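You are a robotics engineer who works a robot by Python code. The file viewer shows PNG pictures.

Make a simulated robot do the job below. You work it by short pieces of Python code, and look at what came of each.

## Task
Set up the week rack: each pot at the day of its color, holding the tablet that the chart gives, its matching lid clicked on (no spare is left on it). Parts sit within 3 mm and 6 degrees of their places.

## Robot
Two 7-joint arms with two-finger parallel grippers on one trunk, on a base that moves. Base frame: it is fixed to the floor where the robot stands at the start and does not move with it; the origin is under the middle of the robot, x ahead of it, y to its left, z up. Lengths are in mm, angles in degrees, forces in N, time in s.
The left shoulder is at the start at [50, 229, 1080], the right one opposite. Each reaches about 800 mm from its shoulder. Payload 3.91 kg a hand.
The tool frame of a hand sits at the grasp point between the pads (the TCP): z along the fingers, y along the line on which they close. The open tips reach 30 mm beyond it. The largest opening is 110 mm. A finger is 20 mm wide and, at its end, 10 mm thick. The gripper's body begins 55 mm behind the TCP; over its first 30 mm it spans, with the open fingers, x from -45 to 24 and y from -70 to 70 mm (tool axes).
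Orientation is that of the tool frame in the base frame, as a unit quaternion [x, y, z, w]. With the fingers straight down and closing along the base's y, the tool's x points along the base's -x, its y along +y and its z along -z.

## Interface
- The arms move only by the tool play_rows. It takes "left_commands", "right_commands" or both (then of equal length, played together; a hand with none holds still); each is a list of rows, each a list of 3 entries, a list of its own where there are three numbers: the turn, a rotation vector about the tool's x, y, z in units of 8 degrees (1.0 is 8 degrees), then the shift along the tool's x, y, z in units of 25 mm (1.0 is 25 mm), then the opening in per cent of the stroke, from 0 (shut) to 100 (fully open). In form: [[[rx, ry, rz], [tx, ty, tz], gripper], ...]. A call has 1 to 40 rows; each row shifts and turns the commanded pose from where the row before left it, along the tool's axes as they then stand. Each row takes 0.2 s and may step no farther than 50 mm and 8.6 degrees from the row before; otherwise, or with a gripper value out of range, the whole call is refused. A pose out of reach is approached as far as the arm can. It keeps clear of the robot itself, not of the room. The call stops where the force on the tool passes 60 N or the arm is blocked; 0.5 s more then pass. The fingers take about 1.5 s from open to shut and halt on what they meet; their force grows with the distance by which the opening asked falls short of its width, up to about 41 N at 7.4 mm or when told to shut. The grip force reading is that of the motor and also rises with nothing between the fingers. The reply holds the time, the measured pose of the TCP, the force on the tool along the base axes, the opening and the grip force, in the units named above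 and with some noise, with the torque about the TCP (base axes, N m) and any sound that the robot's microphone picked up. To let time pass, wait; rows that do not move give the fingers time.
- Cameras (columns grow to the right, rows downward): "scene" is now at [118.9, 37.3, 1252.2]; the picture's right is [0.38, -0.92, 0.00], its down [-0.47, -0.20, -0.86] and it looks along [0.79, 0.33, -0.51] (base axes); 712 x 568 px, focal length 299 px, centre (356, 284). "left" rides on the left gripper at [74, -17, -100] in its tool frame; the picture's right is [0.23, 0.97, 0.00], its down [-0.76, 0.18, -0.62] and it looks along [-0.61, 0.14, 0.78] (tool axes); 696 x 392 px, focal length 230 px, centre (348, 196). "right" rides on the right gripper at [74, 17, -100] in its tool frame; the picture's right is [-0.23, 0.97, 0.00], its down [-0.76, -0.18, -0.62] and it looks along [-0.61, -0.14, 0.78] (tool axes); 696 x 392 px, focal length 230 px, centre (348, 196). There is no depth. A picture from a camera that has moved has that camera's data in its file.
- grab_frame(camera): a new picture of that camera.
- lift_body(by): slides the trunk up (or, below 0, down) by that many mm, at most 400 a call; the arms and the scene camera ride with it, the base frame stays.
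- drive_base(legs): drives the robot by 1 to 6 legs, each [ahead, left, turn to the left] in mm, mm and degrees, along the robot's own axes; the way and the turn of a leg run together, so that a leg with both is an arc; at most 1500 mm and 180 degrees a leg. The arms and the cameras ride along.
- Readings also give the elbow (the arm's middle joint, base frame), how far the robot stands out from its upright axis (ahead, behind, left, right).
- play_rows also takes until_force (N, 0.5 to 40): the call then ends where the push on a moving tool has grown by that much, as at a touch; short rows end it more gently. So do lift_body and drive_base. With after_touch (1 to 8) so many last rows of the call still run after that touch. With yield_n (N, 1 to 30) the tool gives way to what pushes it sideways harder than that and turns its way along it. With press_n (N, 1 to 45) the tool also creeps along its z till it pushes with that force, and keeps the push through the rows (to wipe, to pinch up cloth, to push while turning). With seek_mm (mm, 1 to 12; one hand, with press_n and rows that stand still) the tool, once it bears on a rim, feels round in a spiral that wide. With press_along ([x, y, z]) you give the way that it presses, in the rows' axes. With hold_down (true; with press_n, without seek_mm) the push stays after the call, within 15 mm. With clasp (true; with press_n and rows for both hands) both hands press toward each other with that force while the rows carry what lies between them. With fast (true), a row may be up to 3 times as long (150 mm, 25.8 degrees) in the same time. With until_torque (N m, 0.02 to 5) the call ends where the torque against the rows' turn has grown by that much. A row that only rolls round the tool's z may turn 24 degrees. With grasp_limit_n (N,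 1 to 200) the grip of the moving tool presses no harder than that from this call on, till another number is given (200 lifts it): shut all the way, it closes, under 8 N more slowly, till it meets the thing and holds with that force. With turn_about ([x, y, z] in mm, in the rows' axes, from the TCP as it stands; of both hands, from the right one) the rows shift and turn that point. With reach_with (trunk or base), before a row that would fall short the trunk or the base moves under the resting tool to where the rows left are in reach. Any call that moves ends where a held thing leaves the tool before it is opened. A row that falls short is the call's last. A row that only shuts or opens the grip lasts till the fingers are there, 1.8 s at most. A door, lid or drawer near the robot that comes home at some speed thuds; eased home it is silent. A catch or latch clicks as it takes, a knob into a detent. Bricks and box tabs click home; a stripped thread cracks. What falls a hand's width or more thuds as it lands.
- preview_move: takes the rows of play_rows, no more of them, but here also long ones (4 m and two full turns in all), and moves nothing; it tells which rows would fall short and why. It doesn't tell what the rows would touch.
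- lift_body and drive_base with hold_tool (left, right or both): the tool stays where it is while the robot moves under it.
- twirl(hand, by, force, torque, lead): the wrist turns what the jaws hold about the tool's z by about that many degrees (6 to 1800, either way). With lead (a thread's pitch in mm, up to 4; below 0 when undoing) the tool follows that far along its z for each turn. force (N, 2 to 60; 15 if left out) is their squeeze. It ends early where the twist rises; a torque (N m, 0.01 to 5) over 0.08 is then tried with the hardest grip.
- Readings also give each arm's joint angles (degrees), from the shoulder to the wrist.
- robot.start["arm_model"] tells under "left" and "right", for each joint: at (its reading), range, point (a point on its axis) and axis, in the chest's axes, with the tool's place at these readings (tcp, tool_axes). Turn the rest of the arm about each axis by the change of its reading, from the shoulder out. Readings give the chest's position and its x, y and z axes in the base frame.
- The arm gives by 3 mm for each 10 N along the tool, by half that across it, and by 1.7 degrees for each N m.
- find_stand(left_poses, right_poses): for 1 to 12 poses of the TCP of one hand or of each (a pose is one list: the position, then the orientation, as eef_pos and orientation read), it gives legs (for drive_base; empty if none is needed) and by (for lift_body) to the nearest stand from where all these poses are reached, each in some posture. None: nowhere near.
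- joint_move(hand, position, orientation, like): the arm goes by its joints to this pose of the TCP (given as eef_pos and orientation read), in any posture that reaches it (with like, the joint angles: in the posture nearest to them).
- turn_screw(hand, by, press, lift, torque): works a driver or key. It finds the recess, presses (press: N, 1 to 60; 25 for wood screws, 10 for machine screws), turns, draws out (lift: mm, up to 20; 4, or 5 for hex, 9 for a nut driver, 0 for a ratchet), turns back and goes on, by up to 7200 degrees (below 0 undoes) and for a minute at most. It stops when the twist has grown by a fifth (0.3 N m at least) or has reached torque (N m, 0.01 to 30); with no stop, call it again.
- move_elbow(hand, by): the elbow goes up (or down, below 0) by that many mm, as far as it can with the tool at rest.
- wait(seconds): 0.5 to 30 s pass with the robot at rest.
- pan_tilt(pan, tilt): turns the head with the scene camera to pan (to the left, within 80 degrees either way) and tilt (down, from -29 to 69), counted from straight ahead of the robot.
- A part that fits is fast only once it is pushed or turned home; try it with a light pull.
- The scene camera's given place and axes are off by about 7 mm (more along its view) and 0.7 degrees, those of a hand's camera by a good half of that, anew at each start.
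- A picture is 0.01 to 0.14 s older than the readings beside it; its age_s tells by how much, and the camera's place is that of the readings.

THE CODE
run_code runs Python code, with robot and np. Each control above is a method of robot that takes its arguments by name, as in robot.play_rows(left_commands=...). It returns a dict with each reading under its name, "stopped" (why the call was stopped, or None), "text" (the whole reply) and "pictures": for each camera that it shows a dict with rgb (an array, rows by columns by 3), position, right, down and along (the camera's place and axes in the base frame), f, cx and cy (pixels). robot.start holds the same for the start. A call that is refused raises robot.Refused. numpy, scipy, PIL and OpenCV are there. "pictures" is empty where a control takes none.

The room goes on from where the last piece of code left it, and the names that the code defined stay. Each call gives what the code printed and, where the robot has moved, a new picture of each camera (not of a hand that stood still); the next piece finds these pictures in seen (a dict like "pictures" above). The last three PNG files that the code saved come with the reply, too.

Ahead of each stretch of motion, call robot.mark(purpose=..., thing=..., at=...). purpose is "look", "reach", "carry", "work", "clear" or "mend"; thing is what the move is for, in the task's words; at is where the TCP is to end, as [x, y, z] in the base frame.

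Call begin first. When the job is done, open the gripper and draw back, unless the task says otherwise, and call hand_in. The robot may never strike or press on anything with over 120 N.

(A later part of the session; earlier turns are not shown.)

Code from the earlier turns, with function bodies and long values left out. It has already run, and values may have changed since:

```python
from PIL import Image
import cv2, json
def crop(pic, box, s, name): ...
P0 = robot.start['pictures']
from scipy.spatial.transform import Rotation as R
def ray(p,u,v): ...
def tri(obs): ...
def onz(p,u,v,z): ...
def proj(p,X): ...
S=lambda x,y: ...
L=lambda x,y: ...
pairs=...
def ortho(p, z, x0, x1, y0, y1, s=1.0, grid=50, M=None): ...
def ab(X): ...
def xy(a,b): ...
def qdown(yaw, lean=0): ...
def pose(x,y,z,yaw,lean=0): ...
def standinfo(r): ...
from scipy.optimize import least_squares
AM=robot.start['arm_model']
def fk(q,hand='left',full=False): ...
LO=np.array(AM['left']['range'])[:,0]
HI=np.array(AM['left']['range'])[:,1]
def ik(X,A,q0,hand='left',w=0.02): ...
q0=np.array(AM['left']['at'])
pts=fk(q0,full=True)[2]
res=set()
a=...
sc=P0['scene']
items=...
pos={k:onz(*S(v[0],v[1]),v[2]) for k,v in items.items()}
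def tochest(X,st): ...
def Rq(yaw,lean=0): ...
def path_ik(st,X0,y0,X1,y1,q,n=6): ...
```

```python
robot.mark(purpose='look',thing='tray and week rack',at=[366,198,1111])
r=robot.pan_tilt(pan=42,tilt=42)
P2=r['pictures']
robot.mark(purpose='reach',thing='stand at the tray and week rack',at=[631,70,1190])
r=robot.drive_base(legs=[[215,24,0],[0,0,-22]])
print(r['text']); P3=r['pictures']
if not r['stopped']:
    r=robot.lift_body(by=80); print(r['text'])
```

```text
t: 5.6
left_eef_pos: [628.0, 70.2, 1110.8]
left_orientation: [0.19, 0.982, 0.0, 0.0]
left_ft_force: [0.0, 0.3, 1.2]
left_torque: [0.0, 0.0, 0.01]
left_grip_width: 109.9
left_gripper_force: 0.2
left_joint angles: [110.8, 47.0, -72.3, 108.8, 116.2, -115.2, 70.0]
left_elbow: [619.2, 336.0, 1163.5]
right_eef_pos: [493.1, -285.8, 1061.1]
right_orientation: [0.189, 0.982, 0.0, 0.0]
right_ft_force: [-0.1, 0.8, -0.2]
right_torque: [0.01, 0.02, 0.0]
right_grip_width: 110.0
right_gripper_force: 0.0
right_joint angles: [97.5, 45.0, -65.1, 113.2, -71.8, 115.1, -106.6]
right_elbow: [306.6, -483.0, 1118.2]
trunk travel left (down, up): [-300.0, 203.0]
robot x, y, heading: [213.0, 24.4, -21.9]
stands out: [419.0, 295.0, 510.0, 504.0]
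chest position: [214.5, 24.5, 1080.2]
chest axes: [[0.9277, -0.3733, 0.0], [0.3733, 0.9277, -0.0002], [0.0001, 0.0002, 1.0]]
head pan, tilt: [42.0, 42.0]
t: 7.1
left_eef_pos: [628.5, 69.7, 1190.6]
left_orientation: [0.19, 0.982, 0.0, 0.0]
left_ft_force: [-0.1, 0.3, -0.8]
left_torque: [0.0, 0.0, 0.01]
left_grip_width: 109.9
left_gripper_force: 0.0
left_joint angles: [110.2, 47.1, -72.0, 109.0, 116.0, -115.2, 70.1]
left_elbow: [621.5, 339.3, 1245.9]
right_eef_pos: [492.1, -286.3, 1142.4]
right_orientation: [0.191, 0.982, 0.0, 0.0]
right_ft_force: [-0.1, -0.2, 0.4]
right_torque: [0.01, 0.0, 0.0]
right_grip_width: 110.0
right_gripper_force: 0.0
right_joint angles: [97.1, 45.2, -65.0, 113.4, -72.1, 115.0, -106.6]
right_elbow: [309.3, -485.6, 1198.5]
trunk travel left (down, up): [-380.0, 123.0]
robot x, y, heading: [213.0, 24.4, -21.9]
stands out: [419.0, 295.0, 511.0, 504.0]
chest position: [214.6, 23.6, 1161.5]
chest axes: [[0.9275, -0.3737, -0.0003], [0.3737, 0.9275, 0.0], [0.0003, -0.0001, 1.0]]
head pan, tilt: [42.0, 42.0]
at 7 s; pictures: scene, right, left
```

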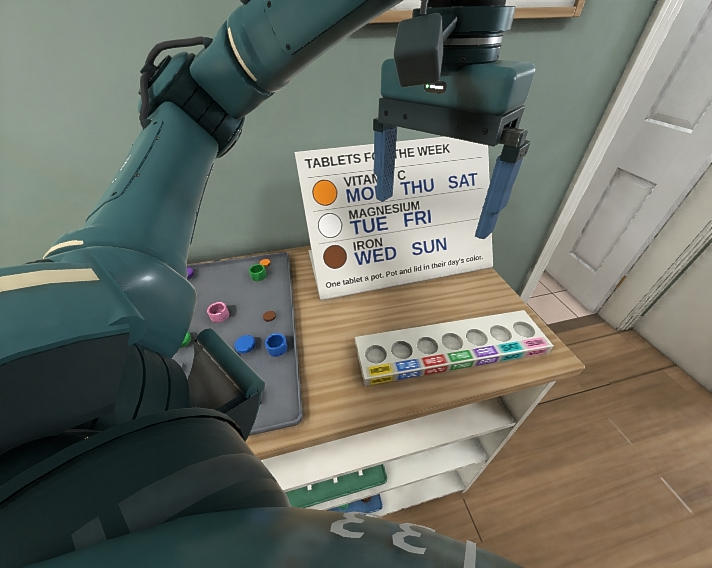

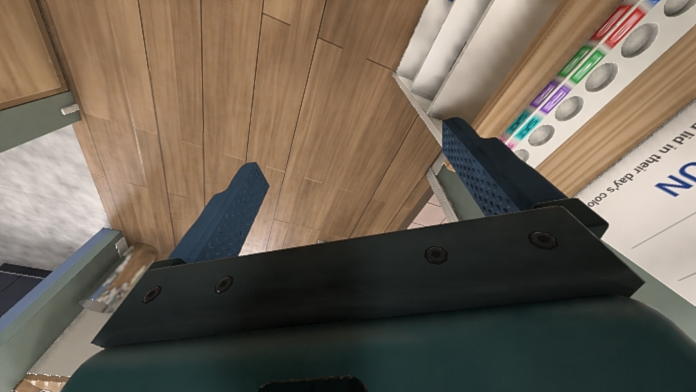

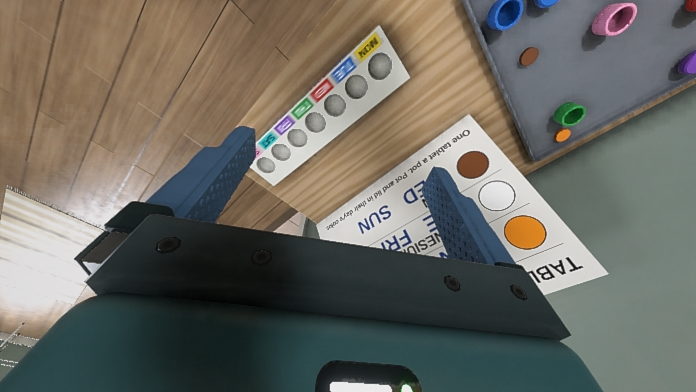

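```python
LOG=[]   # (tag, picture, tcp, R)
last=r
def cur(r=None):
    r=r or last
    return np.array(r['left_eef_pos'],float),R.from_quat(r['left_orientation'])
def Rt(yaw,lean=0): return R.from_quat(qdown(yaw,lean))
def mkpath(X0,R0,pts,R1,v=42,w=7.5,blend=45,rs=(0,1),nmin=2):
    P=[np.array(X0,float)]+[np.array(p,float) for p in pts]
    D=[P[0]]
    for i in range(1,len(P)-1):
        a,b,c=P[i-1],P[i],P[i+1]
        la,lc=np.linalg.norm(a-b),np.linalg.norm(c-b)
        p0=b+(a-b)/max(la,1e-6)*min(blend,la*(0.95 if i==1 else .5));p2=b+(c-b)/max(lc,1e-6)*min(blend,lc*(0.95 if i==len(P)-2 else .5))
        for t in np.linspace(0,1,15): D.append((1-t)**2*p0+2*t*(1-t)*b+t*t*p2)
    D.append(P[-1]);D=np.array(D)
    s=np.r_[0,np.cumsum(np.linalg.norm(np.diff(D,axis=0),axis=1))+1e-9*np.arange(1,len(D))];Ltot=s[-1]
    rv=(R0.inv()*R1).as_rotvec()
    for n in range(nmin,80):
        k=np.arange(n)+.5
        vel=np.minimum(1,np.minimum(k,n-k)/2.2);u=np.r_[0,np.cumsum(vel)]/vel.sum()
        f=np.clip((u-rs[0])/(rs[1]-rs[0]),0,1)
        if np.diff(u).max()*Ltot<=v and np.diff(f).max()*np.degrees(np.linalg.norm(rv))<=w: break
    Xs=np.stack([np.interp(u*Ltot,s,D[:,j]) for j in range(3)],1)
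    return [(Xs[i],R0*R.from_rotvec(rv*f[i])) for i in range(n+1)],u
def torows(poses,grips):
    rows=[]
    for (Xa,Ra),(Xb,Rb),g in zip(poses[:-1],poses[1:],grips):
        rows.append([(np.degrees((Ra.inv()*Rb).as_rotvec())/8).round(5).tolist(),(Ra.inv().apply(Xb-Xa)/25).round(5).tolist(),float(g)])
    return rows
G=[100.0]; CMD=[None]
def pct(mm): return mm/110*100
def brief(r):
    X,Rr=cur(r);m=Rr.as_matrix()
    print('t',r['t'],'pos',X,'yaw %.1f'%np.degrees(np.arctan2(-m[1,0],-m[0,0])),'zax',m[:,2].round(3),'F',r['left_ft_force'],'T',r['left_torque'],'w',r['left_grip_width'],'gf',r['left_gripper_force'],'q',r['left_joint angles'],'stopped',r['stopped'])
    for k in r:
        if k not in robot.start: print('  ',k,r[k])
def plan(pts,R1=None,grip=None,gfrom=0.0,start=None,**kw):
    X0,R0=start or cur()
    poses,u=mkpath(X0,R0,pts,R1 if R1 is not None else R0,**kw)
    g=[G[0] if (grip is None or uu<gfrom) else grip for uu in u[1:]]
    return torows(poses,g),poses
def snap(tag):
    p=robot.grab_frame(camera='left')['pictures']['left']
    X,Rr=cur();LOG.append(dict(tag=tag,pic=p,X=X,R=Rr,w=last['left_grip_width']));return LOG[-1]
def play(rows,**kw):
    global last
    last=robot.play_rows(left_commands=rows,**kw);G[0]=rows[-1][2];brief(last);return last
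LOG.append(dict(tag='start',pic=P0['left'],X=cur(robot.start)[0],R=cur(robot.start)[1],w=110))
LOG.append(dict(tag='lifted',pic=seen['left'],X=cur()[0],R=cur()[1],w=110))
P4=dict(seen)
tgt=[607,302,965]
rows,poses=plan([[607,302,1040],tgt],Rt(-58),grip=pct(62),blend=70)
print(len(rows)); print(robot.preview_move(left_commands=rows)['text'])
robot.mark(purpose='reach',thing='blue pot',at=[607,302,885])
play(rows); 
e=snap('hover blue pot'); print({k:v for k,v in e['pic'].items() if k!='rgb'})
```

```text
11
every row is in reach
t 9.8 pos [606.8 301.5 966.7] yaw -58.2 zax [-0.003  0.002 -1.   ] F [0.6, -0.2, 0.6] T [-0.03, -0.01, 0.02] w 62.3 gf 0.0 q [95.9, 105.1, -95.3, 134.3, 89.3, -91.4, -7.0] stopped None
   left joints allow a turn about the tool's z of [160.0, -170.0]
{'position': array([ 552.7,  354.6, 1065.4]), 'right': array([ 0.7075,  0.7068, -0.0017]), 'down': array([ 0.5537, -0.5528,  0.6228]), 'along': array([ 0.4392, -0.4416, -0.7824]), 'f': 230.2, 'cx': 348.0, 'cy': 196.0, 'age_s': 0.045}
at 10 s; pictures: scene, left
```

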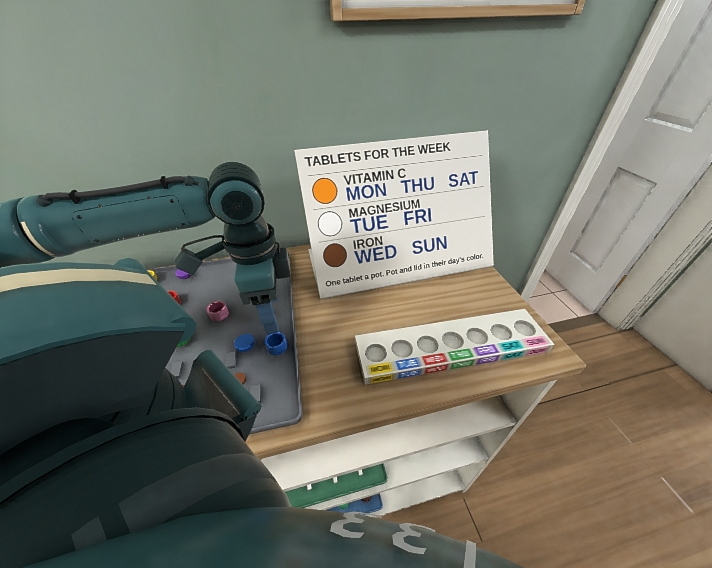

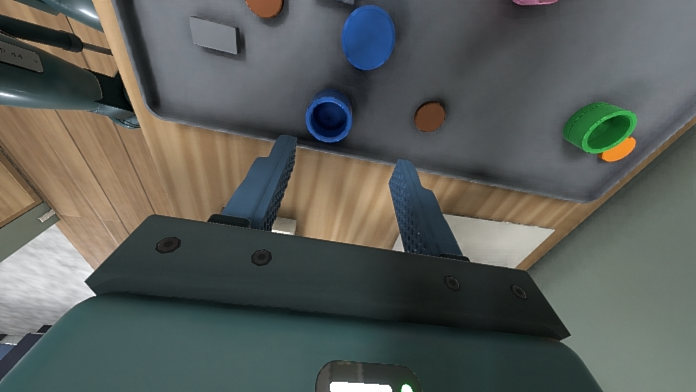

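```python
crop(LOG[-1]['pic'],(260,0,470,200),6,'a.png')
crop(LOG[1]['pic'],(240,0,696,200),3,'b.png')
crop(seen['scene'],(170,250,570,400),4,'c.png')
# camera pose in the tool frame, as given
for e in LOG:
    p=e['pic'];Ri=e['R'].inv();print(Ri.apply(p['position']-e['X']).round(2),Ri.apply(p['right']).round(4),Ri.apply(p['along']).round(4))
print(last['text'])
```

```text
[ 73.5 -18.7 -99.6] [0.2275 0.9737 0.0018] [-0.607   0.1403  0.7822]
[ 74.99 -16.68 -99.8 ] [2.274e-01 9.739e-01 1.000e-04] [-0.6074  0.1417  0.7817]
[ 74.   -18.13 -98.41] [2.271e-01 9.739e-01 6.000e-04] [-0.6096  0.1416  0.78  ]
t: 9.8
left_eef_pos: [606.8, 301.5, 966.7]
left_orientation: [0.486, 0.874, 0.0, -0.002]
left_ft_force: [0.6, -0.2, 0.6]
left_torque: [-0.03, -0.01, 0.02]
left_grip_width: 62.3
left_gripper_force: 0.0
left_joint angles: [95.9, 105.1, -95.3, 134.3, 89.3, -91.4, -7.0]
left_elbow: [402.2, 524.4, 1145.6]
right_eef_pos: [491.8, -285.0, 1141.3]
right_orientation: [0.19, 0.982, 0.0, 0.0]
right_ft_force: [0.5, -0.1, -0.2]
right_torque: [-0.04, -0.02, 0.02]
right_grip_width: 110.0
right_gripper_force: 0.2
right_joint angles: [97.6, 44.9, -64.8, 113.0, -71.6, 115.5, -106.5]
right_elbow: [312.0, -486.2, 1196.2]
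left joints allow a turn about the tool's z of: [160.0, -170.0]
trunk travel left (down, up): [-380.0, 123.0]
robot x, y, heading: [213.0, 24.4, -21.9]
stands out: [419.0, 295.0, 595.0, 503.0]
chest position: [215.0, 22.3, 1157.0]
chest axes: [[0.9275, -0.3737, 0.0], [0.3737, 0.9275, 0.0], [0.0, 0.0, 1.0]]
head pan, tilt: [42.0, 42.0]
at 10 s; pictures: a.png, b.png, c.png
```

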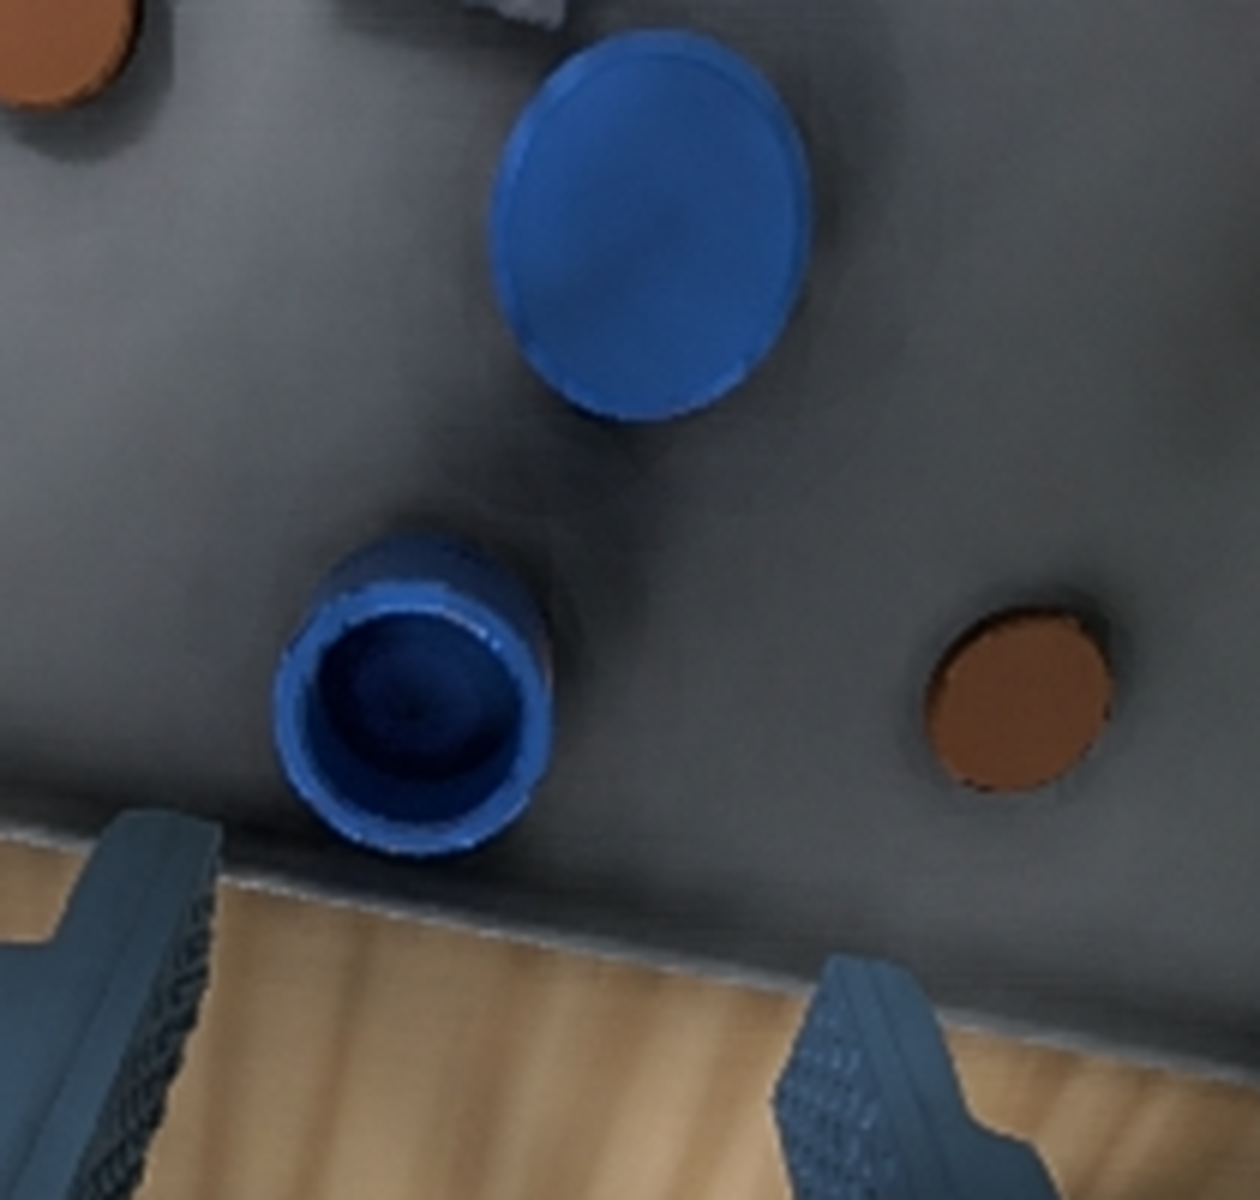

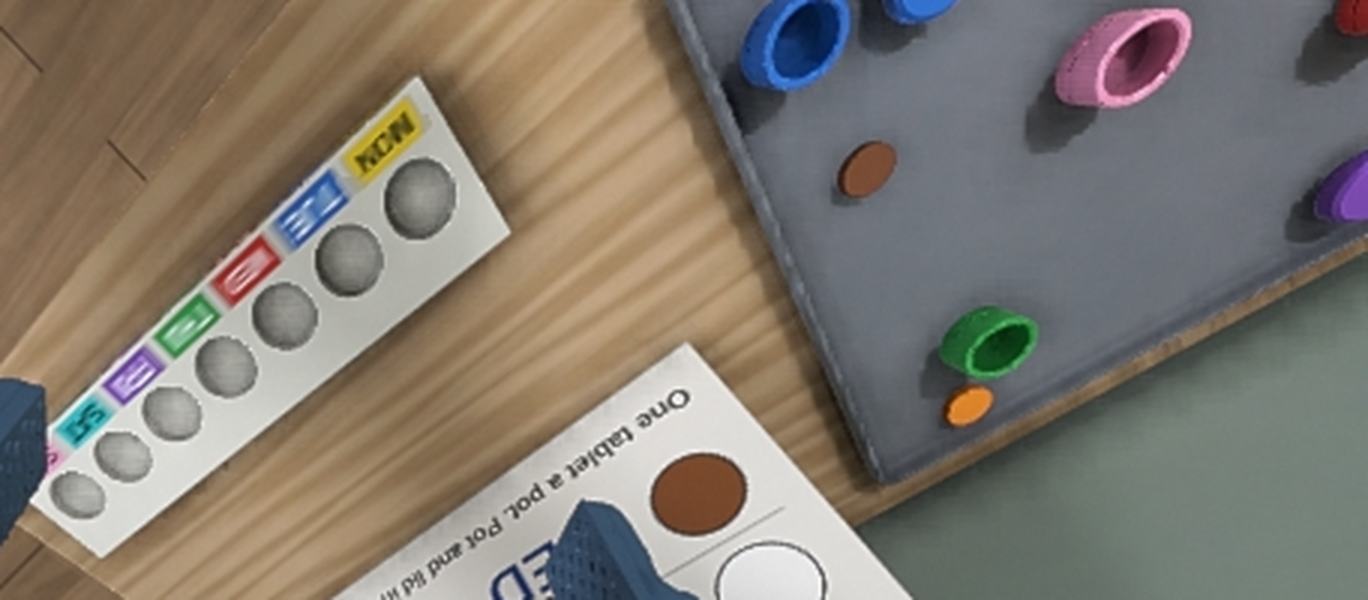

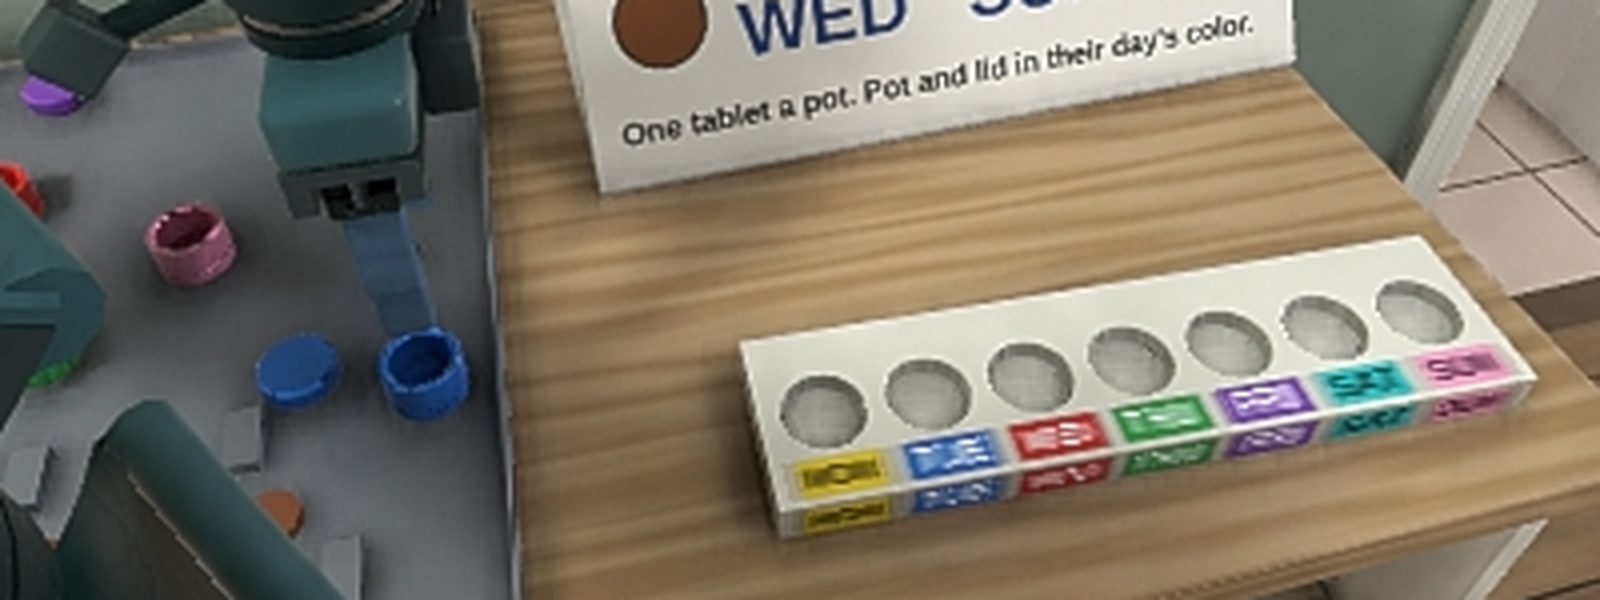

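```python
pr=robot.grab_frame(camera='right')['pictures']['right']
for p,rr in ((P0['right'],robot.start),(P3['right'],None),(P4['right'],None),(pr,last)):
    print(p['position'],p['right'],p['along'])
    if rr: 
        Ri=R.from_quat(rr['right_orientation']).inv();print('   ',Ri.apply(p['position']-np.array(rr['right_eef_pos'])).round(2))
a=[robot.grab_frame(camera='left')['pictures']['left'] for _ in range(3)]
print([ (p['position'],p['age_s']) for p in a], np.abs(a[0]['rgb'].astype(float)-a[1]['rgb']).mean())
A=lambda x,y:(LOG[2]['pic'],260+x/6,y/6)
B=lambda x,y:(LOG[1]['pic'],240+x/3,y/3)
for k,o in {'blue pot':[A(414,716),B(805,33),L(207,759)],'brown3':[A(1020,703),B(868,169),L(271,830)],'blue lid':[A(652,235),L(327,738)],'green pot':[(LOG[2]['pic'],610,131),B(1000,345)],'or3':[(LOG[2]['pic'],619,150),B(970,406)]}.items():
    X,e=tri(o);print(k,X.round(1),np.round(e,1))
```

```text
Traceback (most recent call last):
  File "code13", line 3, in <module>
    for p,rr in ((P0['right'],robot.start),(P3['right'],None),(P4['right'],None),(pr,last)):
                                            ~~^^^^^^^^^
KeyError: 'right'
at 10 s; pictures: none, as the robot has not moved
```

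```python
print(P3.keys())
for p,rr in ((P0['right'],robot.start),(P4['right'],None),(pr,last)):
    print(p['position'],p['right'],p['along'])
    if rr: 
        Ri=R.from_quat(rr['right_orientation']).inv();print('   ',Ri.apply(p['position']-np.array(rr['right_eef_pos'])).round(2))
a=[robot.grab_frame(camera='left')['pictures']['left'] for _ in range(3)]
print([ (p['position'],p['age_s']) for p in a], np.abs(a[0]['rgb'].astype(float)-a[1]['rgb']).mean())
A=lambda x,y:(LOG[2]['pic'],260+x/6,y/6)
B=lambda x,y:(LOG[1]['pic'],240+x/3,y/3)
for k,o in {'blue pot':[A(414,716),B(805,33),L(207,759)],'brown3':[A(1020,703),B(868,169),L(271,830)],'blue lid':[A(652,235),L(327,738)],'green pot':[(LOG[2]['pic'],610,131),B(1000,345)],'or3':[(LOG[2]['pic'],619,150),B(970,406)]}.items():
    X,e=tri(o);print(k,X.round(1),np.round(e,1))
```

```text
dict_keys([])
[ 300.1 -167.1 1160.8] [ 2.265e-01  9.740e-01 -1.000e-04] [ 0.608  -0.1415 -0.7812]
    [ 73.6   15.2  -98.98]
[ 430.  -243.3 1240.3] [5.758e-01 8.176e-01 3.000e-04] [ 0.5086 -0.3579 -0.7831]
[ 430.4 -243.7 1241.2] [0.5745 0.8185 0.001 ] [ 0.5102 -0.3571 -0.7824]
    [ 72.37  15.42 -99.9 ]
[(array([ 552.7,  354.6, 1065.4]), 0.045), (array([ 552.7,  354.6, 1065.4]), 0.045), (array([ 552.7,  354.6, 1065.4]), 0.045)] 10.768531550551256
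blue pot [586.6 296.8 890.3] [2.1 2.2 2.5]
brown3 [649.8 353.6 871.8] [1.  1.2 1.9]
blue lid [572.7 353.8 876.9] [0.7 0.7]
green pot [750.6 448.7 890.1] [0.7 0.7]
or3 [796.3 459.8 875.1] [0.3 0.3]
at 10 s; pictures: none, as the robot has not moved
```

```python
a=[robot.grab_frame(camera='left')['pictures']['left']['rgb'].astype(float) for _ in range(8)]
print([x.mean((0,1)).round(1).tolist() for x in a])
g=[x*a[0].mean((0,1))/x.mean((0,1)) for x in a]
print(np.std(g,0).mean())
for x in a[1:4]:
    print(cv2.phaseCorrelate(a[0].mean(2),x.mean(2)))
av=np.mean(a,0)
LOG[2]['pic']=dict(LOG[2]['pic'],rgb=av)
def gam(im,g=0.6): return (255*(np.clip(im,0,255)/255.)**g)
crop(dict(rgb=gam(av)),(260,60,440,220),8,'a.png')
crop(dict(rgb=gam(av)),(540,80,660,180),8,'b.png')
```

```text
[[85.5, 89.2, 84.7], [86.1, 89.7, 85.3], [80.8, 84.2, 80.0], [90.3, 94.1, 89.5], [87.8, 91.5, 87.0], [80.3, 83.7, 79.5], [85.2, 88.8, 84.4], [80.4, 83.8, 79.6]]
0.7384346228933439
((0.003252452278616147, -0.006835666531657125), 0.9966810587702083)
((-0.00541151794061534, -0.0030450773879238113), 0.9948408138549735)
((0.0011933578028902048, -0.007094413850410319), 0.9958193014395068)
at 10 s; pictures: a.png, b.png
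```

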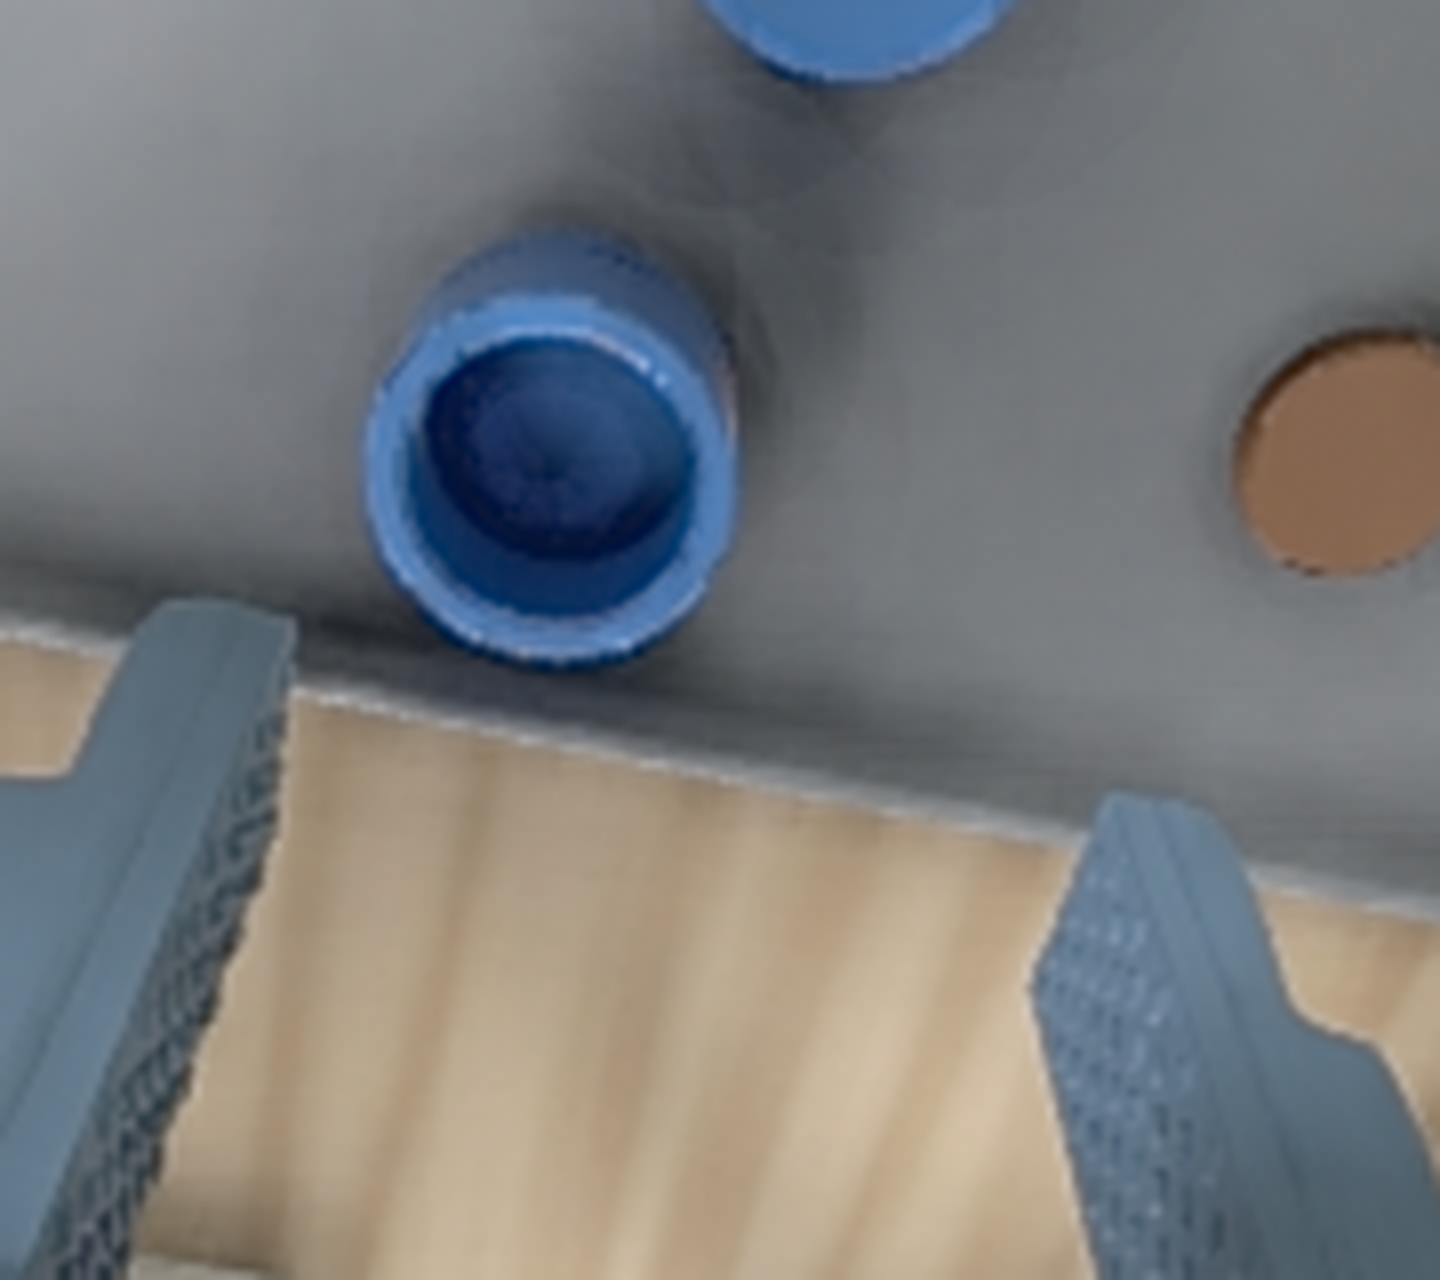

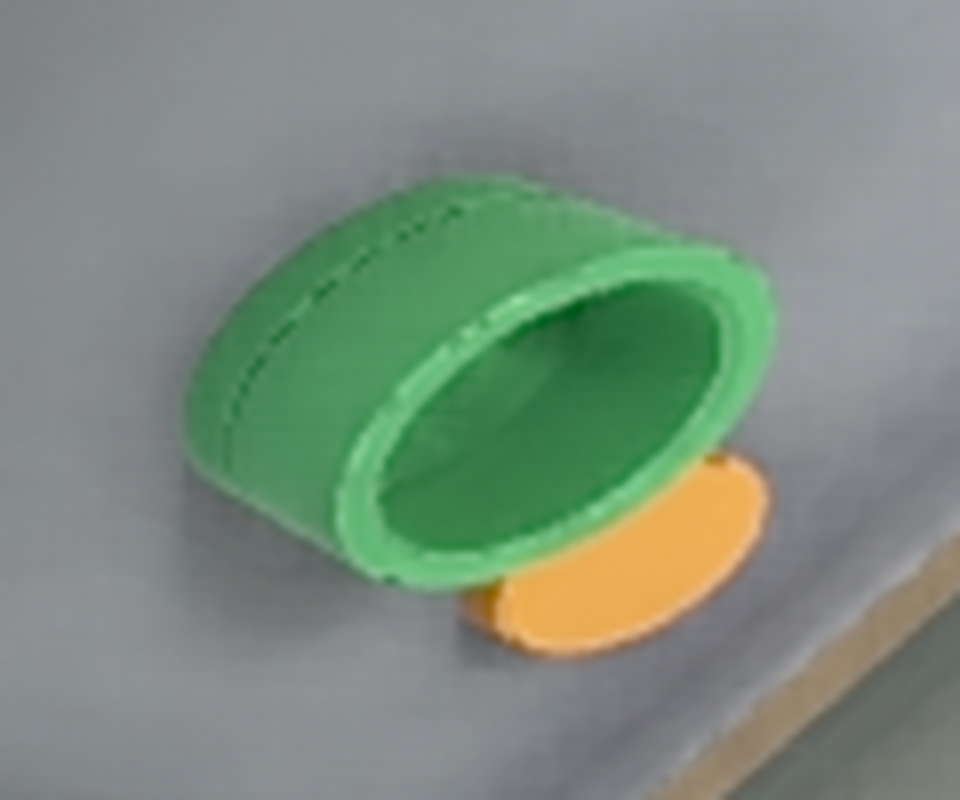

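```python
from scipy.ndimage import map_coordinates
def camR(p):
    M=np.stack([p['right'],p['down'],p['along']],1);U,_,Vt=np.linalg.svd(M);return R.from_matrix(U@Vt)
TC0=np.array([74.0,-17.4,-99.6]); RC0=R.concatenate([e['R'].inv()*camR(e['pic']) for e in LOG]).mean()
CAL=np.zeros(6)
def toolpose(e):
    Rc=camR(e['pic'])*RC0.inv();Rm=R.concatenate([Rc,e['R']]).mean()
    return 0.5*(e['X']+np.array(e['pic']['position'])-Rm.apply(TC0)),Rm
def camof(X,Rr,cal=None):
    cal=CAL if cal is None else cal
    return X+Rr.apply(TC0+cal[:3]),(Rr*R.from_rotvec(np.radians(cal[3:]))*RC0).as_matrix()
F_=230.2;C_=np.array([348.,196.])
def pj(cam,P):
    d=(np.asarray(P,float)-cam[0])@cam[1];return C_+F_*d[...,:2]/d[...,2:3]
def bp(cam,uv,z,ax=2):
    d=cam[1]@np.r_[(np.array(uv,float)-C_)/F_,1];return cam[0]+d*(z-cam[0][ax])/d[ax]
ANG=np.linspace(0,2*np.pi,180,endpoint=False);UC=np.stack([np.cos(ANG),np.sin(ANG),0*ANG],1)
def body(c,rings,Ro=None):
    P=np.concatenate([UC*r+[0,0,z] for r,z in rings])
    if Ro is not None: P=Ro.apply(P)
    return P+np.array([c[0],c[1],c[2] if len(c)>2 else 0])
def contour(uv,n=60):
    h=cv2.convexHull(uv.astype(np.float32))[:,0,:].astype(float);h=np.r_[h,h[:1]]
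    s=np.r_[0,np.cumsum(np.linalg.norm(np.diff(h,axis=0),axis=1))];t=np.arange(n)/n*s[-1]
    f=lambda t:np.stack([np.interp(t%s[-1],s,h[:,j]) for j in (0,1)],1)
    p=f(t);tg=f(t+1)-f(t-1);tg/=np.linalg.norm(tg,axis=1)[:,None];nr=np.stack([tg[:,1],-tg[:,0]],1)
    nr*=np.sign(((p-p.mean(0))*nr).sum(1))[:,None];return p,nr
def samp(img,P):
    return map_coordinates(img,[P[...,1]-.5,P[...,0]-.5],order=1,mode='nearest')
HUE={'blue':214,'red':2,'yellow':52,'green':128,'purple':275,'teal':181,'pink':328,'orange':28,'brown':20}
def feat(rgb,col):
    x=np.asarray(rgb,float)
    if col=='white': return x.min(2)
    if col=='hole': return -x.mean(2)
    h=np.radians(HUE[col]);al=x[...,0]-.5*(x[...,1]+x[...,2]);be=.866*(x[...,1]-x[...,2])
    return al*np.cos(h)+be*np.sin(h)
def handmask(w):
    # fingers and palm, in the picture
    m=np.zeros((392,696),np.uint8);cam=camof(np.zeros(3),R.identity())
    for s in (-1,1):
        for zs,t,hw in (((30.5,8),10,10.5),((14,-55),18,11)):
            P=[[x,s*(w/2+y),z] for x in (-hw,hw) for y in (0,t) for z in zs]
            cv2.fillConvexPoly(m,cv2.convexHull(np.round(pj(cam,P)).astype(np.int32)),1)
    cv2.fillPoly(m,[np.array([[0,392],[70,260],[135,200],[530,265],[696,392]],np.int32)],1)
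    m=cv2.dilate(m,np.ones((5,5),np.uint8));m[:2]=1;m[:,:2]=1;m[:,-2:]=1;return m
def edges(e,uv,col,rng=4,n=60,thr=4):
    if 'mask' not in e: e['mask']=handmask(e['w'])
    p,nr=contour(uv,n);f=feat(e['pic']['rgb'],col);t=np.arange(-rng-1.5,rng+1.51,.25)
    pr=samp(f,p[:,None,:]+nr[:,None,:]*t[None,:,None]);out=[]
    for i in range(len(p)):
        g=(pr[i,:-4]-pr[i,4:]);tt=t[2:-2];k=np.argmax(g*np.exp(-.5*(tt/(rng*1.0))**2))
        if g[k]<thr or k<2 or k>len(g)-3: continue
        s=slice(max(k-5,0),k+6);w=np.clip(g[s]-.35*g[k],0,None);q=p[i]+nr[i]*(w@tt[s])/w.sum()
        if not(0<=q[0]<695 and 0<=q[1]<391) or e['mask'][int(q[1]),int(q[0])]: continue
        out.append(np.r_[q,nr[i]])
    return np.array(out).reshape(-1,4)
def sres(E,uv): return (E[:,:2]*E[:,2:]).sum(1)-(E[:,2:]@uv.T).max(1)
def fit(e,cam,c,rings,col,free='xy',Ro=None,rngs=(7,4,2.5,2),keep=None):
    c=np.array(list(c)+[0]*(3-len(c)),float);dr=0
    for rng in rngs:
        E=edges(e,pj(cam,body(c,[(r+dr,z) for r,z in rings],Ro)),col,rng)
        if keep is not None and len(E): E=E[keep(E)]
        if len(E)<8: return None
        def un(v):
            cc=c.copy();cc[:2]=v[:2];d=dr
            if 'z' in free: cc[2]=v[2]
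            if 'r' in free: d=v[3]
            return cc,d
        def f(v):
            cc,d=un(v);return sres(E,pj(cam,body(cc,[(r+d,z) for r,z in rings],Ro)))
        s=least_squares(f,np.r_[c,dr],loss='cauchy',f_scale=max(.3,rng/5));c,dr=un(s.x)
    return dict(c=c,dr=dr,E=E,rms=float(np.median(np.abs(s.fun))*1.48),n=len(E),uv=pj(cam,body(c,[(r+dr,z) for r,z in rings],Ro)))
def show(e,fits,name,box=None,s=6,g=0.7,extra=()):
    if box is None:
        U=np.concatenate([f['uv'] for f in fits]);box=(max(0,int(U[:,0].min())-30),max(0,int(U[:,1].min())-20),min(696,int(U[:,0].max())+30),min(392,int(U[:,1].max())+20))
        s=max(2,min(s,1300//(box[2]-box[0]),1100//(box[3]-box[1])))
    im=gam(np.asarray(e['pic']['rgb'],float),g)[box[1]:box[3],box[0]:box[2]].astype(np.uint8)
    im=cv2.resize(im,None,fx=s,fy=s,interpolation=cv2.INTER_CUBIC);o=np.array(box[:2])
    for f in fits:
        for q in f['uv'][::4]: cv2.circle(im,tuple(np.round((q-o)*s).astype(int).tolist()),1,(255,255,255),-1)
        for q in f.get('E',[]): cv2.circle(im,tuple(np.round((q[:2]-o)*s).astype(int).tolist()),2,(255,0,0),-1)
    for U in extra:
        for q in U: cv2.circle(im,tuple(np.round((q-o)*s).astype(int).tolist()),1,(0,255,0),-1)
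    Image.fromarray(im).save(name)
cam0=camof(np.zeros(3),R.identity())
print('finger corners',bp(cam0,(398.5,159.4),31.15,1).round(1),bp(cam0,(389.1,183.8),31.15,1).round(1),bp(cam0,(296.9,137.5),-31.15,1).round(1))
e=LOG[2];cam=camof(*toolpose(e))
POT=[(17.5,868),(17.5,890)]
fs=[fit(e,cam,(586.6,296.8),POT,'blue','xyr'),fit(e,cam,(750.6,448.7),POT,'green','xyr'),fit(e,cam,(649.8,353.6),[(13,868),(13,873)],'brown','xyr'),fit(e,cam,(572.7,353.8),[(18,872),(18,878)],'blue','xyr')]
for f in fs: print(f['c'].round(1),round(f['dr'],2),f['rms'],f['n'])
show(e,fs,'a.png',(290,0,660,180),4)
crop(dict(rgb=gam(P0['left']['rgb'].astype(float))),(180,110,500,220),5,'b.png')
```

```text
finger corners [ 9.  31.2 31.3] [-9.7 31.2 29.8] [ 20.8 -31.2   7.9]
[588.6 297.7   0. ] 0.46 0.19093646428186786 60
[753.9 448.9   0. ] 0.29 0.16161208987506484 60
[651.3 354.4   0. ] -1.06 0.3911730683534222 60
[572.4 354.3   0. ] 0.15 0.1556345897594906 60
at 10 s; pictures: a.png, b.png
```

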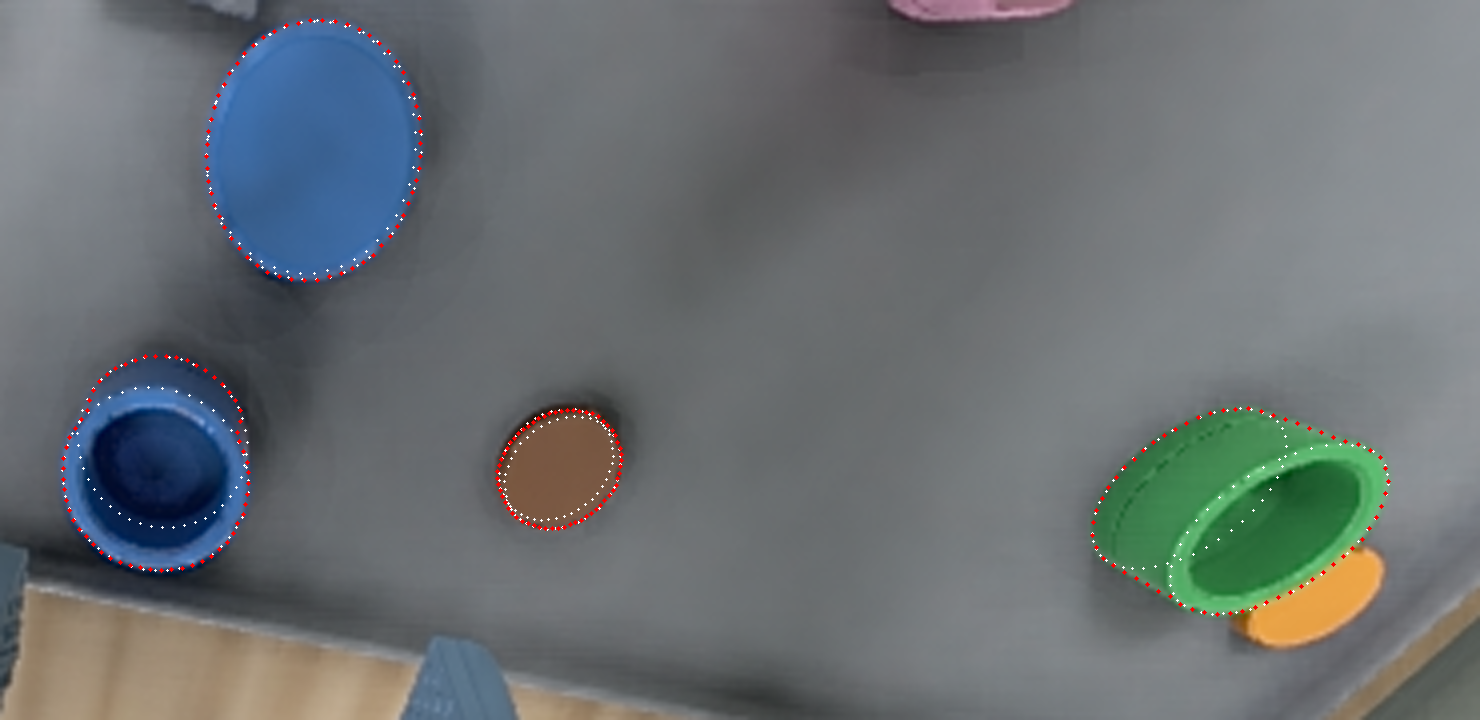

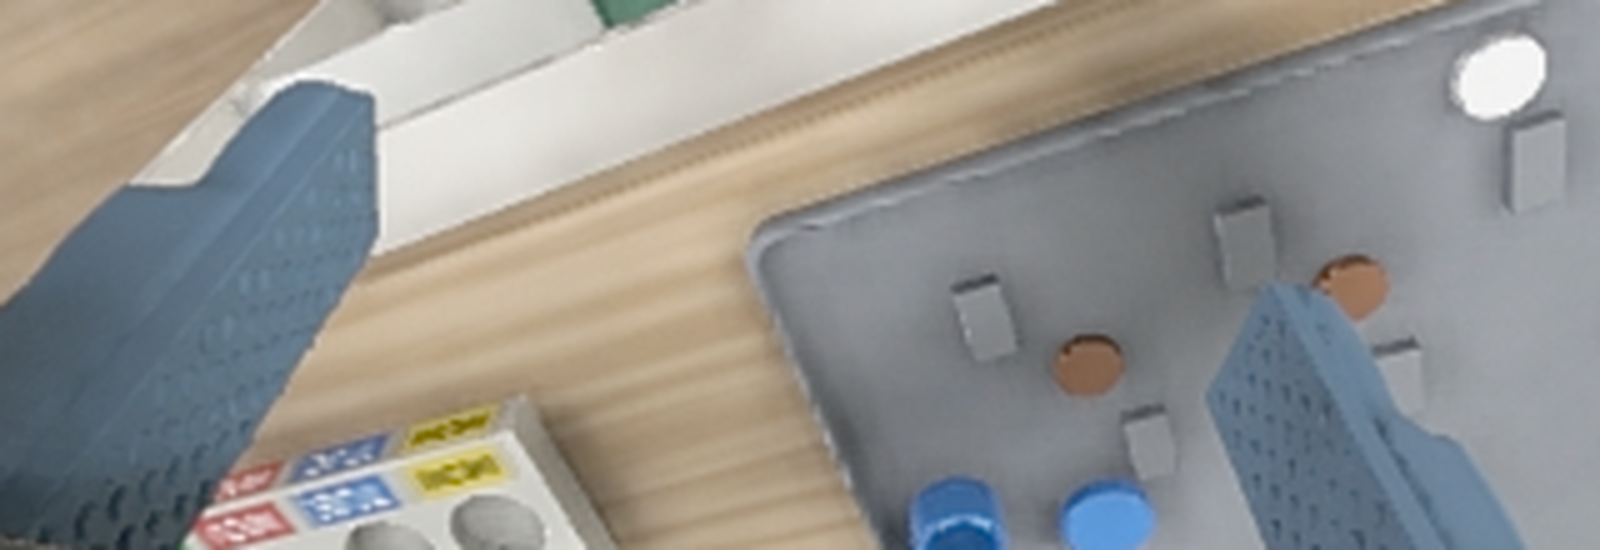

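```python
FC=[((398.5,159.4),(10,31.15,30)),((389.1,183.8),(-10,31.15,30)),((296.9,137.5),(10,-31.15,30)),
    ((254.8,129.4),(10,-55,30)),((255.6,157),(-10,-55,30)),((435,166.6),(10,55,30)),((421.4,189.4),(-10,55,30))]
for uv,P in FC: print(P,bp(cam0,uv,30).round(1))
# class dimensions
DIM=dict(z0=868.,potH=22.,potR=17.9,lidz0=4.,lidH=10.,lidR=18.1,tabH=5.,brownR=12.,whiteR=13.,orangeR=12.5,rackz=884.,holeR=19.)
def rings_of(name,D=None,inrack=False):
    D=D or DIM;col,kind=name.split()[:2]
    if kind=='pot': return [(D['potR'],D['z0']),(D['potR'],D['z0']+D['potH'])]
    if kind=='lid': return [(D['lidR'],D['z0']+D['lidz0']),(D['lidR'],D['z0']+D['lidH'])]
    if kind=='tab': return [(D[col+'R'],D['z0']),(D[col+'R'],D['z0']+D['tabH'])]
    if col=='hole': return [(D['holeR'],D['rackz'])]
OBJ={}
sc=P0['scene']
ren={'white1':'white tab 1','white2':'white tab 2','white3':'white tab 3','brown1':'brown tab 1','brown2':'brown tab 2','brown3':'brown tab 3','or1':'orange tab 1','or2':'orange tab 2','or3':'orange tab 3'}
e=LOG[0];cam=camof(*toolpose(e))
for k,(a,b) in pairs.items():
    if k.startswith('tray'): continue
    n=ren.get(k,k);OBJ[n]=bp(cam,L(*b)[1:],rings_of(n)[-1][1])[:2]
for k,v in items.items():
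    n=ren.get(k,k);s=onz(*S(v[0],v[1]),rings_of(n)[-1][1])[:2]
    if n in OBJ: print(n,(OBJ[n]-s).round(1))
    else: OBJ[n]=s
OBJ['green pot']=np.array([753.9,448.9]);OBJ['orange tab 3']=np.array([797.,460])
cam=camof(*toolpose(LOG[1]))
OBJ['pink pot']=bp(cam,B(1147,58)[1:],890)[:2]
for i,q in enumerate([(420,198),(350,260),(286,316),(227,367),(172,413),(123,456),(78,494)]): OBJ['hole %d'%i]=bp(cam,B(*q)[1:],884)[:2]
OBS=[]
def observe(vi,names,verbose=True,**kw):
    e=LOG[vi];cam=camof(*e.get('pose',None) or toolpose(e));fs=[]
    for n in names:
        f=fit(e,cam,OBJ[n],rings_of(n),n.split()[0],'xyr',**kw)
        if f is None or f['n']<20 or f['rms']>.7 or abs(f['dr'])>3: print('  skip',n,f and (f['n'],round(f['rms'],2),round(f['dr'],1)));continue
        OBS[:]=[o for o in OBS if not(o[0]==vi%len(LOG) and o[1]==n)];OBS.append((vi%len(LOG),n,f['E']));fs.append(f)
        if verbose: print(vi,n,f['c'][:2].round(1),(f['c'][:2]-OBJ[n]).round(1),'dr %.2f rms %.2f'%(f['dr'],f['rms']),f['n'])
    return fs
f0=observe(0,['red lid','yellow lid','pink lid','teal lid','blue lid','white tab 1','white tab 2','brown tab 1','brown tab 3','orange tab 1','orange tab 2','blue pot','purple pot','teal pot','hole 0','hole 1'])
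f1=observe(1,['blue pot','pink pot','green pot','brown tab 3','orange tab 3']+['hole %d'%i for i in range(7)])
f2=observe(2,['blue pot','green pot','brown tab 3','blue lid','brown tab 1'])
show(LOG[0],f0,'a.png');show(LOG[1],f1,'b.png')
```

```text
(10, 31.15, 30) [ 9.7 30.7 30. ]
(-10, 31.15, 30) [-9.9 31.2 30. ]
(10, -31.15, 30) [  9.9 -34.   30. ]
(10, -55, 30) [  9.3 -58.5  30. ]
(-10, -55, 30) [ -9.4 -58.3  30. ]
(10, 55, 30) [10.1 55.8 30. ]
(-10, 55, 30) [-9.3 55.  30. ]
teal pot [16.1 34.5]
purple pot [13.7 35.5]
blue pot [9.7 9.4]
red lid [ 5.1 18.3]
yellow lid [ 6.6 24.7]
pink lid [ 9.7 19.8]
teal lid [12.4 22.6]
blue lid [10.1 11.4]
white tab 1 [ 7.8 13.9]
white tab 2 [ 9.2 20. ]
white tab 3 [ 8.5 24.4]
brown tab 1 [ 9.4 10.3]
brown tab 2 [ 8.3 14.7]
brown tab 3 [12.9 11.8]
orange tab 1 [14.4 27.8]
orange tab 2 [14.3 34.4]
0 red lid [308.  526.3] [0.9 2.2] dr 0.19 rms 0.38 60
0 yellow lid [355.7 638.1] [0.8 1.6] dr 0.49 rms 0.56 60
0 pink lid [464.5 564.2] [1.1 1.6] dr 0.89 rms 0.38 60
0 teal lid [519.  597.5] [1.4 1.5] dr -0.31 rms 0.32 60
0 blue lid [574.7 354.9] [2.3 1.1] dr -0.53 rms 0.17 60
0 white tab 1 [377.9 405.6] [0.9 1.8] dr -1.50 rms 0.27 60
0 white tab 2 [411.  529.1] [1.1 2.4] dr -1.89 rms 0.40 60
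0 brown tab 1 [508.3 322.2] [2.3 1.2] dr -0.51 rms 0.23 60
0 brown tab 3 [652.2 354.3] [3.7 2.4] dr -0.90 rms 0.13 35
0 orange tab 1 [513.8 663.3] [1.  1.6] dr -0.66 rms 0.04 60
0 orange tab 2 [517.4 773.9] [0.6 2.4] dr -0.81 rms 0.17 60
0 blue pot [589.6 296.8] [0.8 0.9] dr 0.07 rms 0.11 60
0 purple pot [476.4 724.4] [1.9 2.9] dr 0.15 rms 0.27 60
0 teal pot [562.5 721.2] [2.2 2.6] dr -0.38 rms 0.19 60
0 hole 0 [625.9 119.8] [ 0.7 -0.9] dr -0.43 rms 0.14 45
0 hole 1 [649.3  79.4] [-0.  -1.6] dr -0.91 rms 0.21 23
1 blue pot [588.1 297.9] [-0.6  2. ] dr -0.07 rms 0.14 43
1 pink pot [618.8 452.5] [ 0.6 -1.7] dr 0.18 rms 0.15 60
1 green pot [753.7 449.4] [-0.2  0.5] dr -0.19 rms 0.14 60
1 brown tab 3 [650.6 354.9] [2.  2.9] dr -0.38 rms 0.18 60
1 orange tab 3 [799.2 462.6] [2.2 2.6] dr -1.12 rms 0.26 60
1 hole 0 [626.3 120.6] [ 1.1 -0.2] dr -0.31 rms 0.17 60
1 hole 1 [650.1  80.3] [ 0.8 -0.6] dr -0.39 rms 0.13 60
1 hole 2 [673.9  40. ] [ 0.6 -0.9] dr -0.23 rms 0.19 60
1 hole 3 [ 6.978e+02 -3.000e-01] [ 0.7 -0.7] dr -0.19 rms 0.18 60
1 hole 4 [721.6 -40.8] [ 1.1 -0.1] dr -0.27 rms 0.16 60
1 hole 5 [745.6 -81. ] [ 1.  -0.1] dr -0.26 rms 0.16 60
1 hole 6 [ 769.2 -121.4] [ 1.7 -0.8] dr -0.21 rms 0.15 41
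2 blue pot [588.6 297.7] [-0.2  1.8] dr 0.05 rms 0.19 60
2 green pot [753.9 448.9] [-0. -0.] dr -0.11 rms 0.16 60
2 brown tab 3 [651.3 354.4] [2.8 2.5] dr -0.06 rms 0.39 60
2 blue lid [572.4 354.3] [-0.   0.5] dr 0.05 rms 0.15 60
2 brown tab 1 [507.8 322.7] [1.8 1.6] dr -0.34 rms 0.13 22
at 10 s; pictures: a.png, b.png
```

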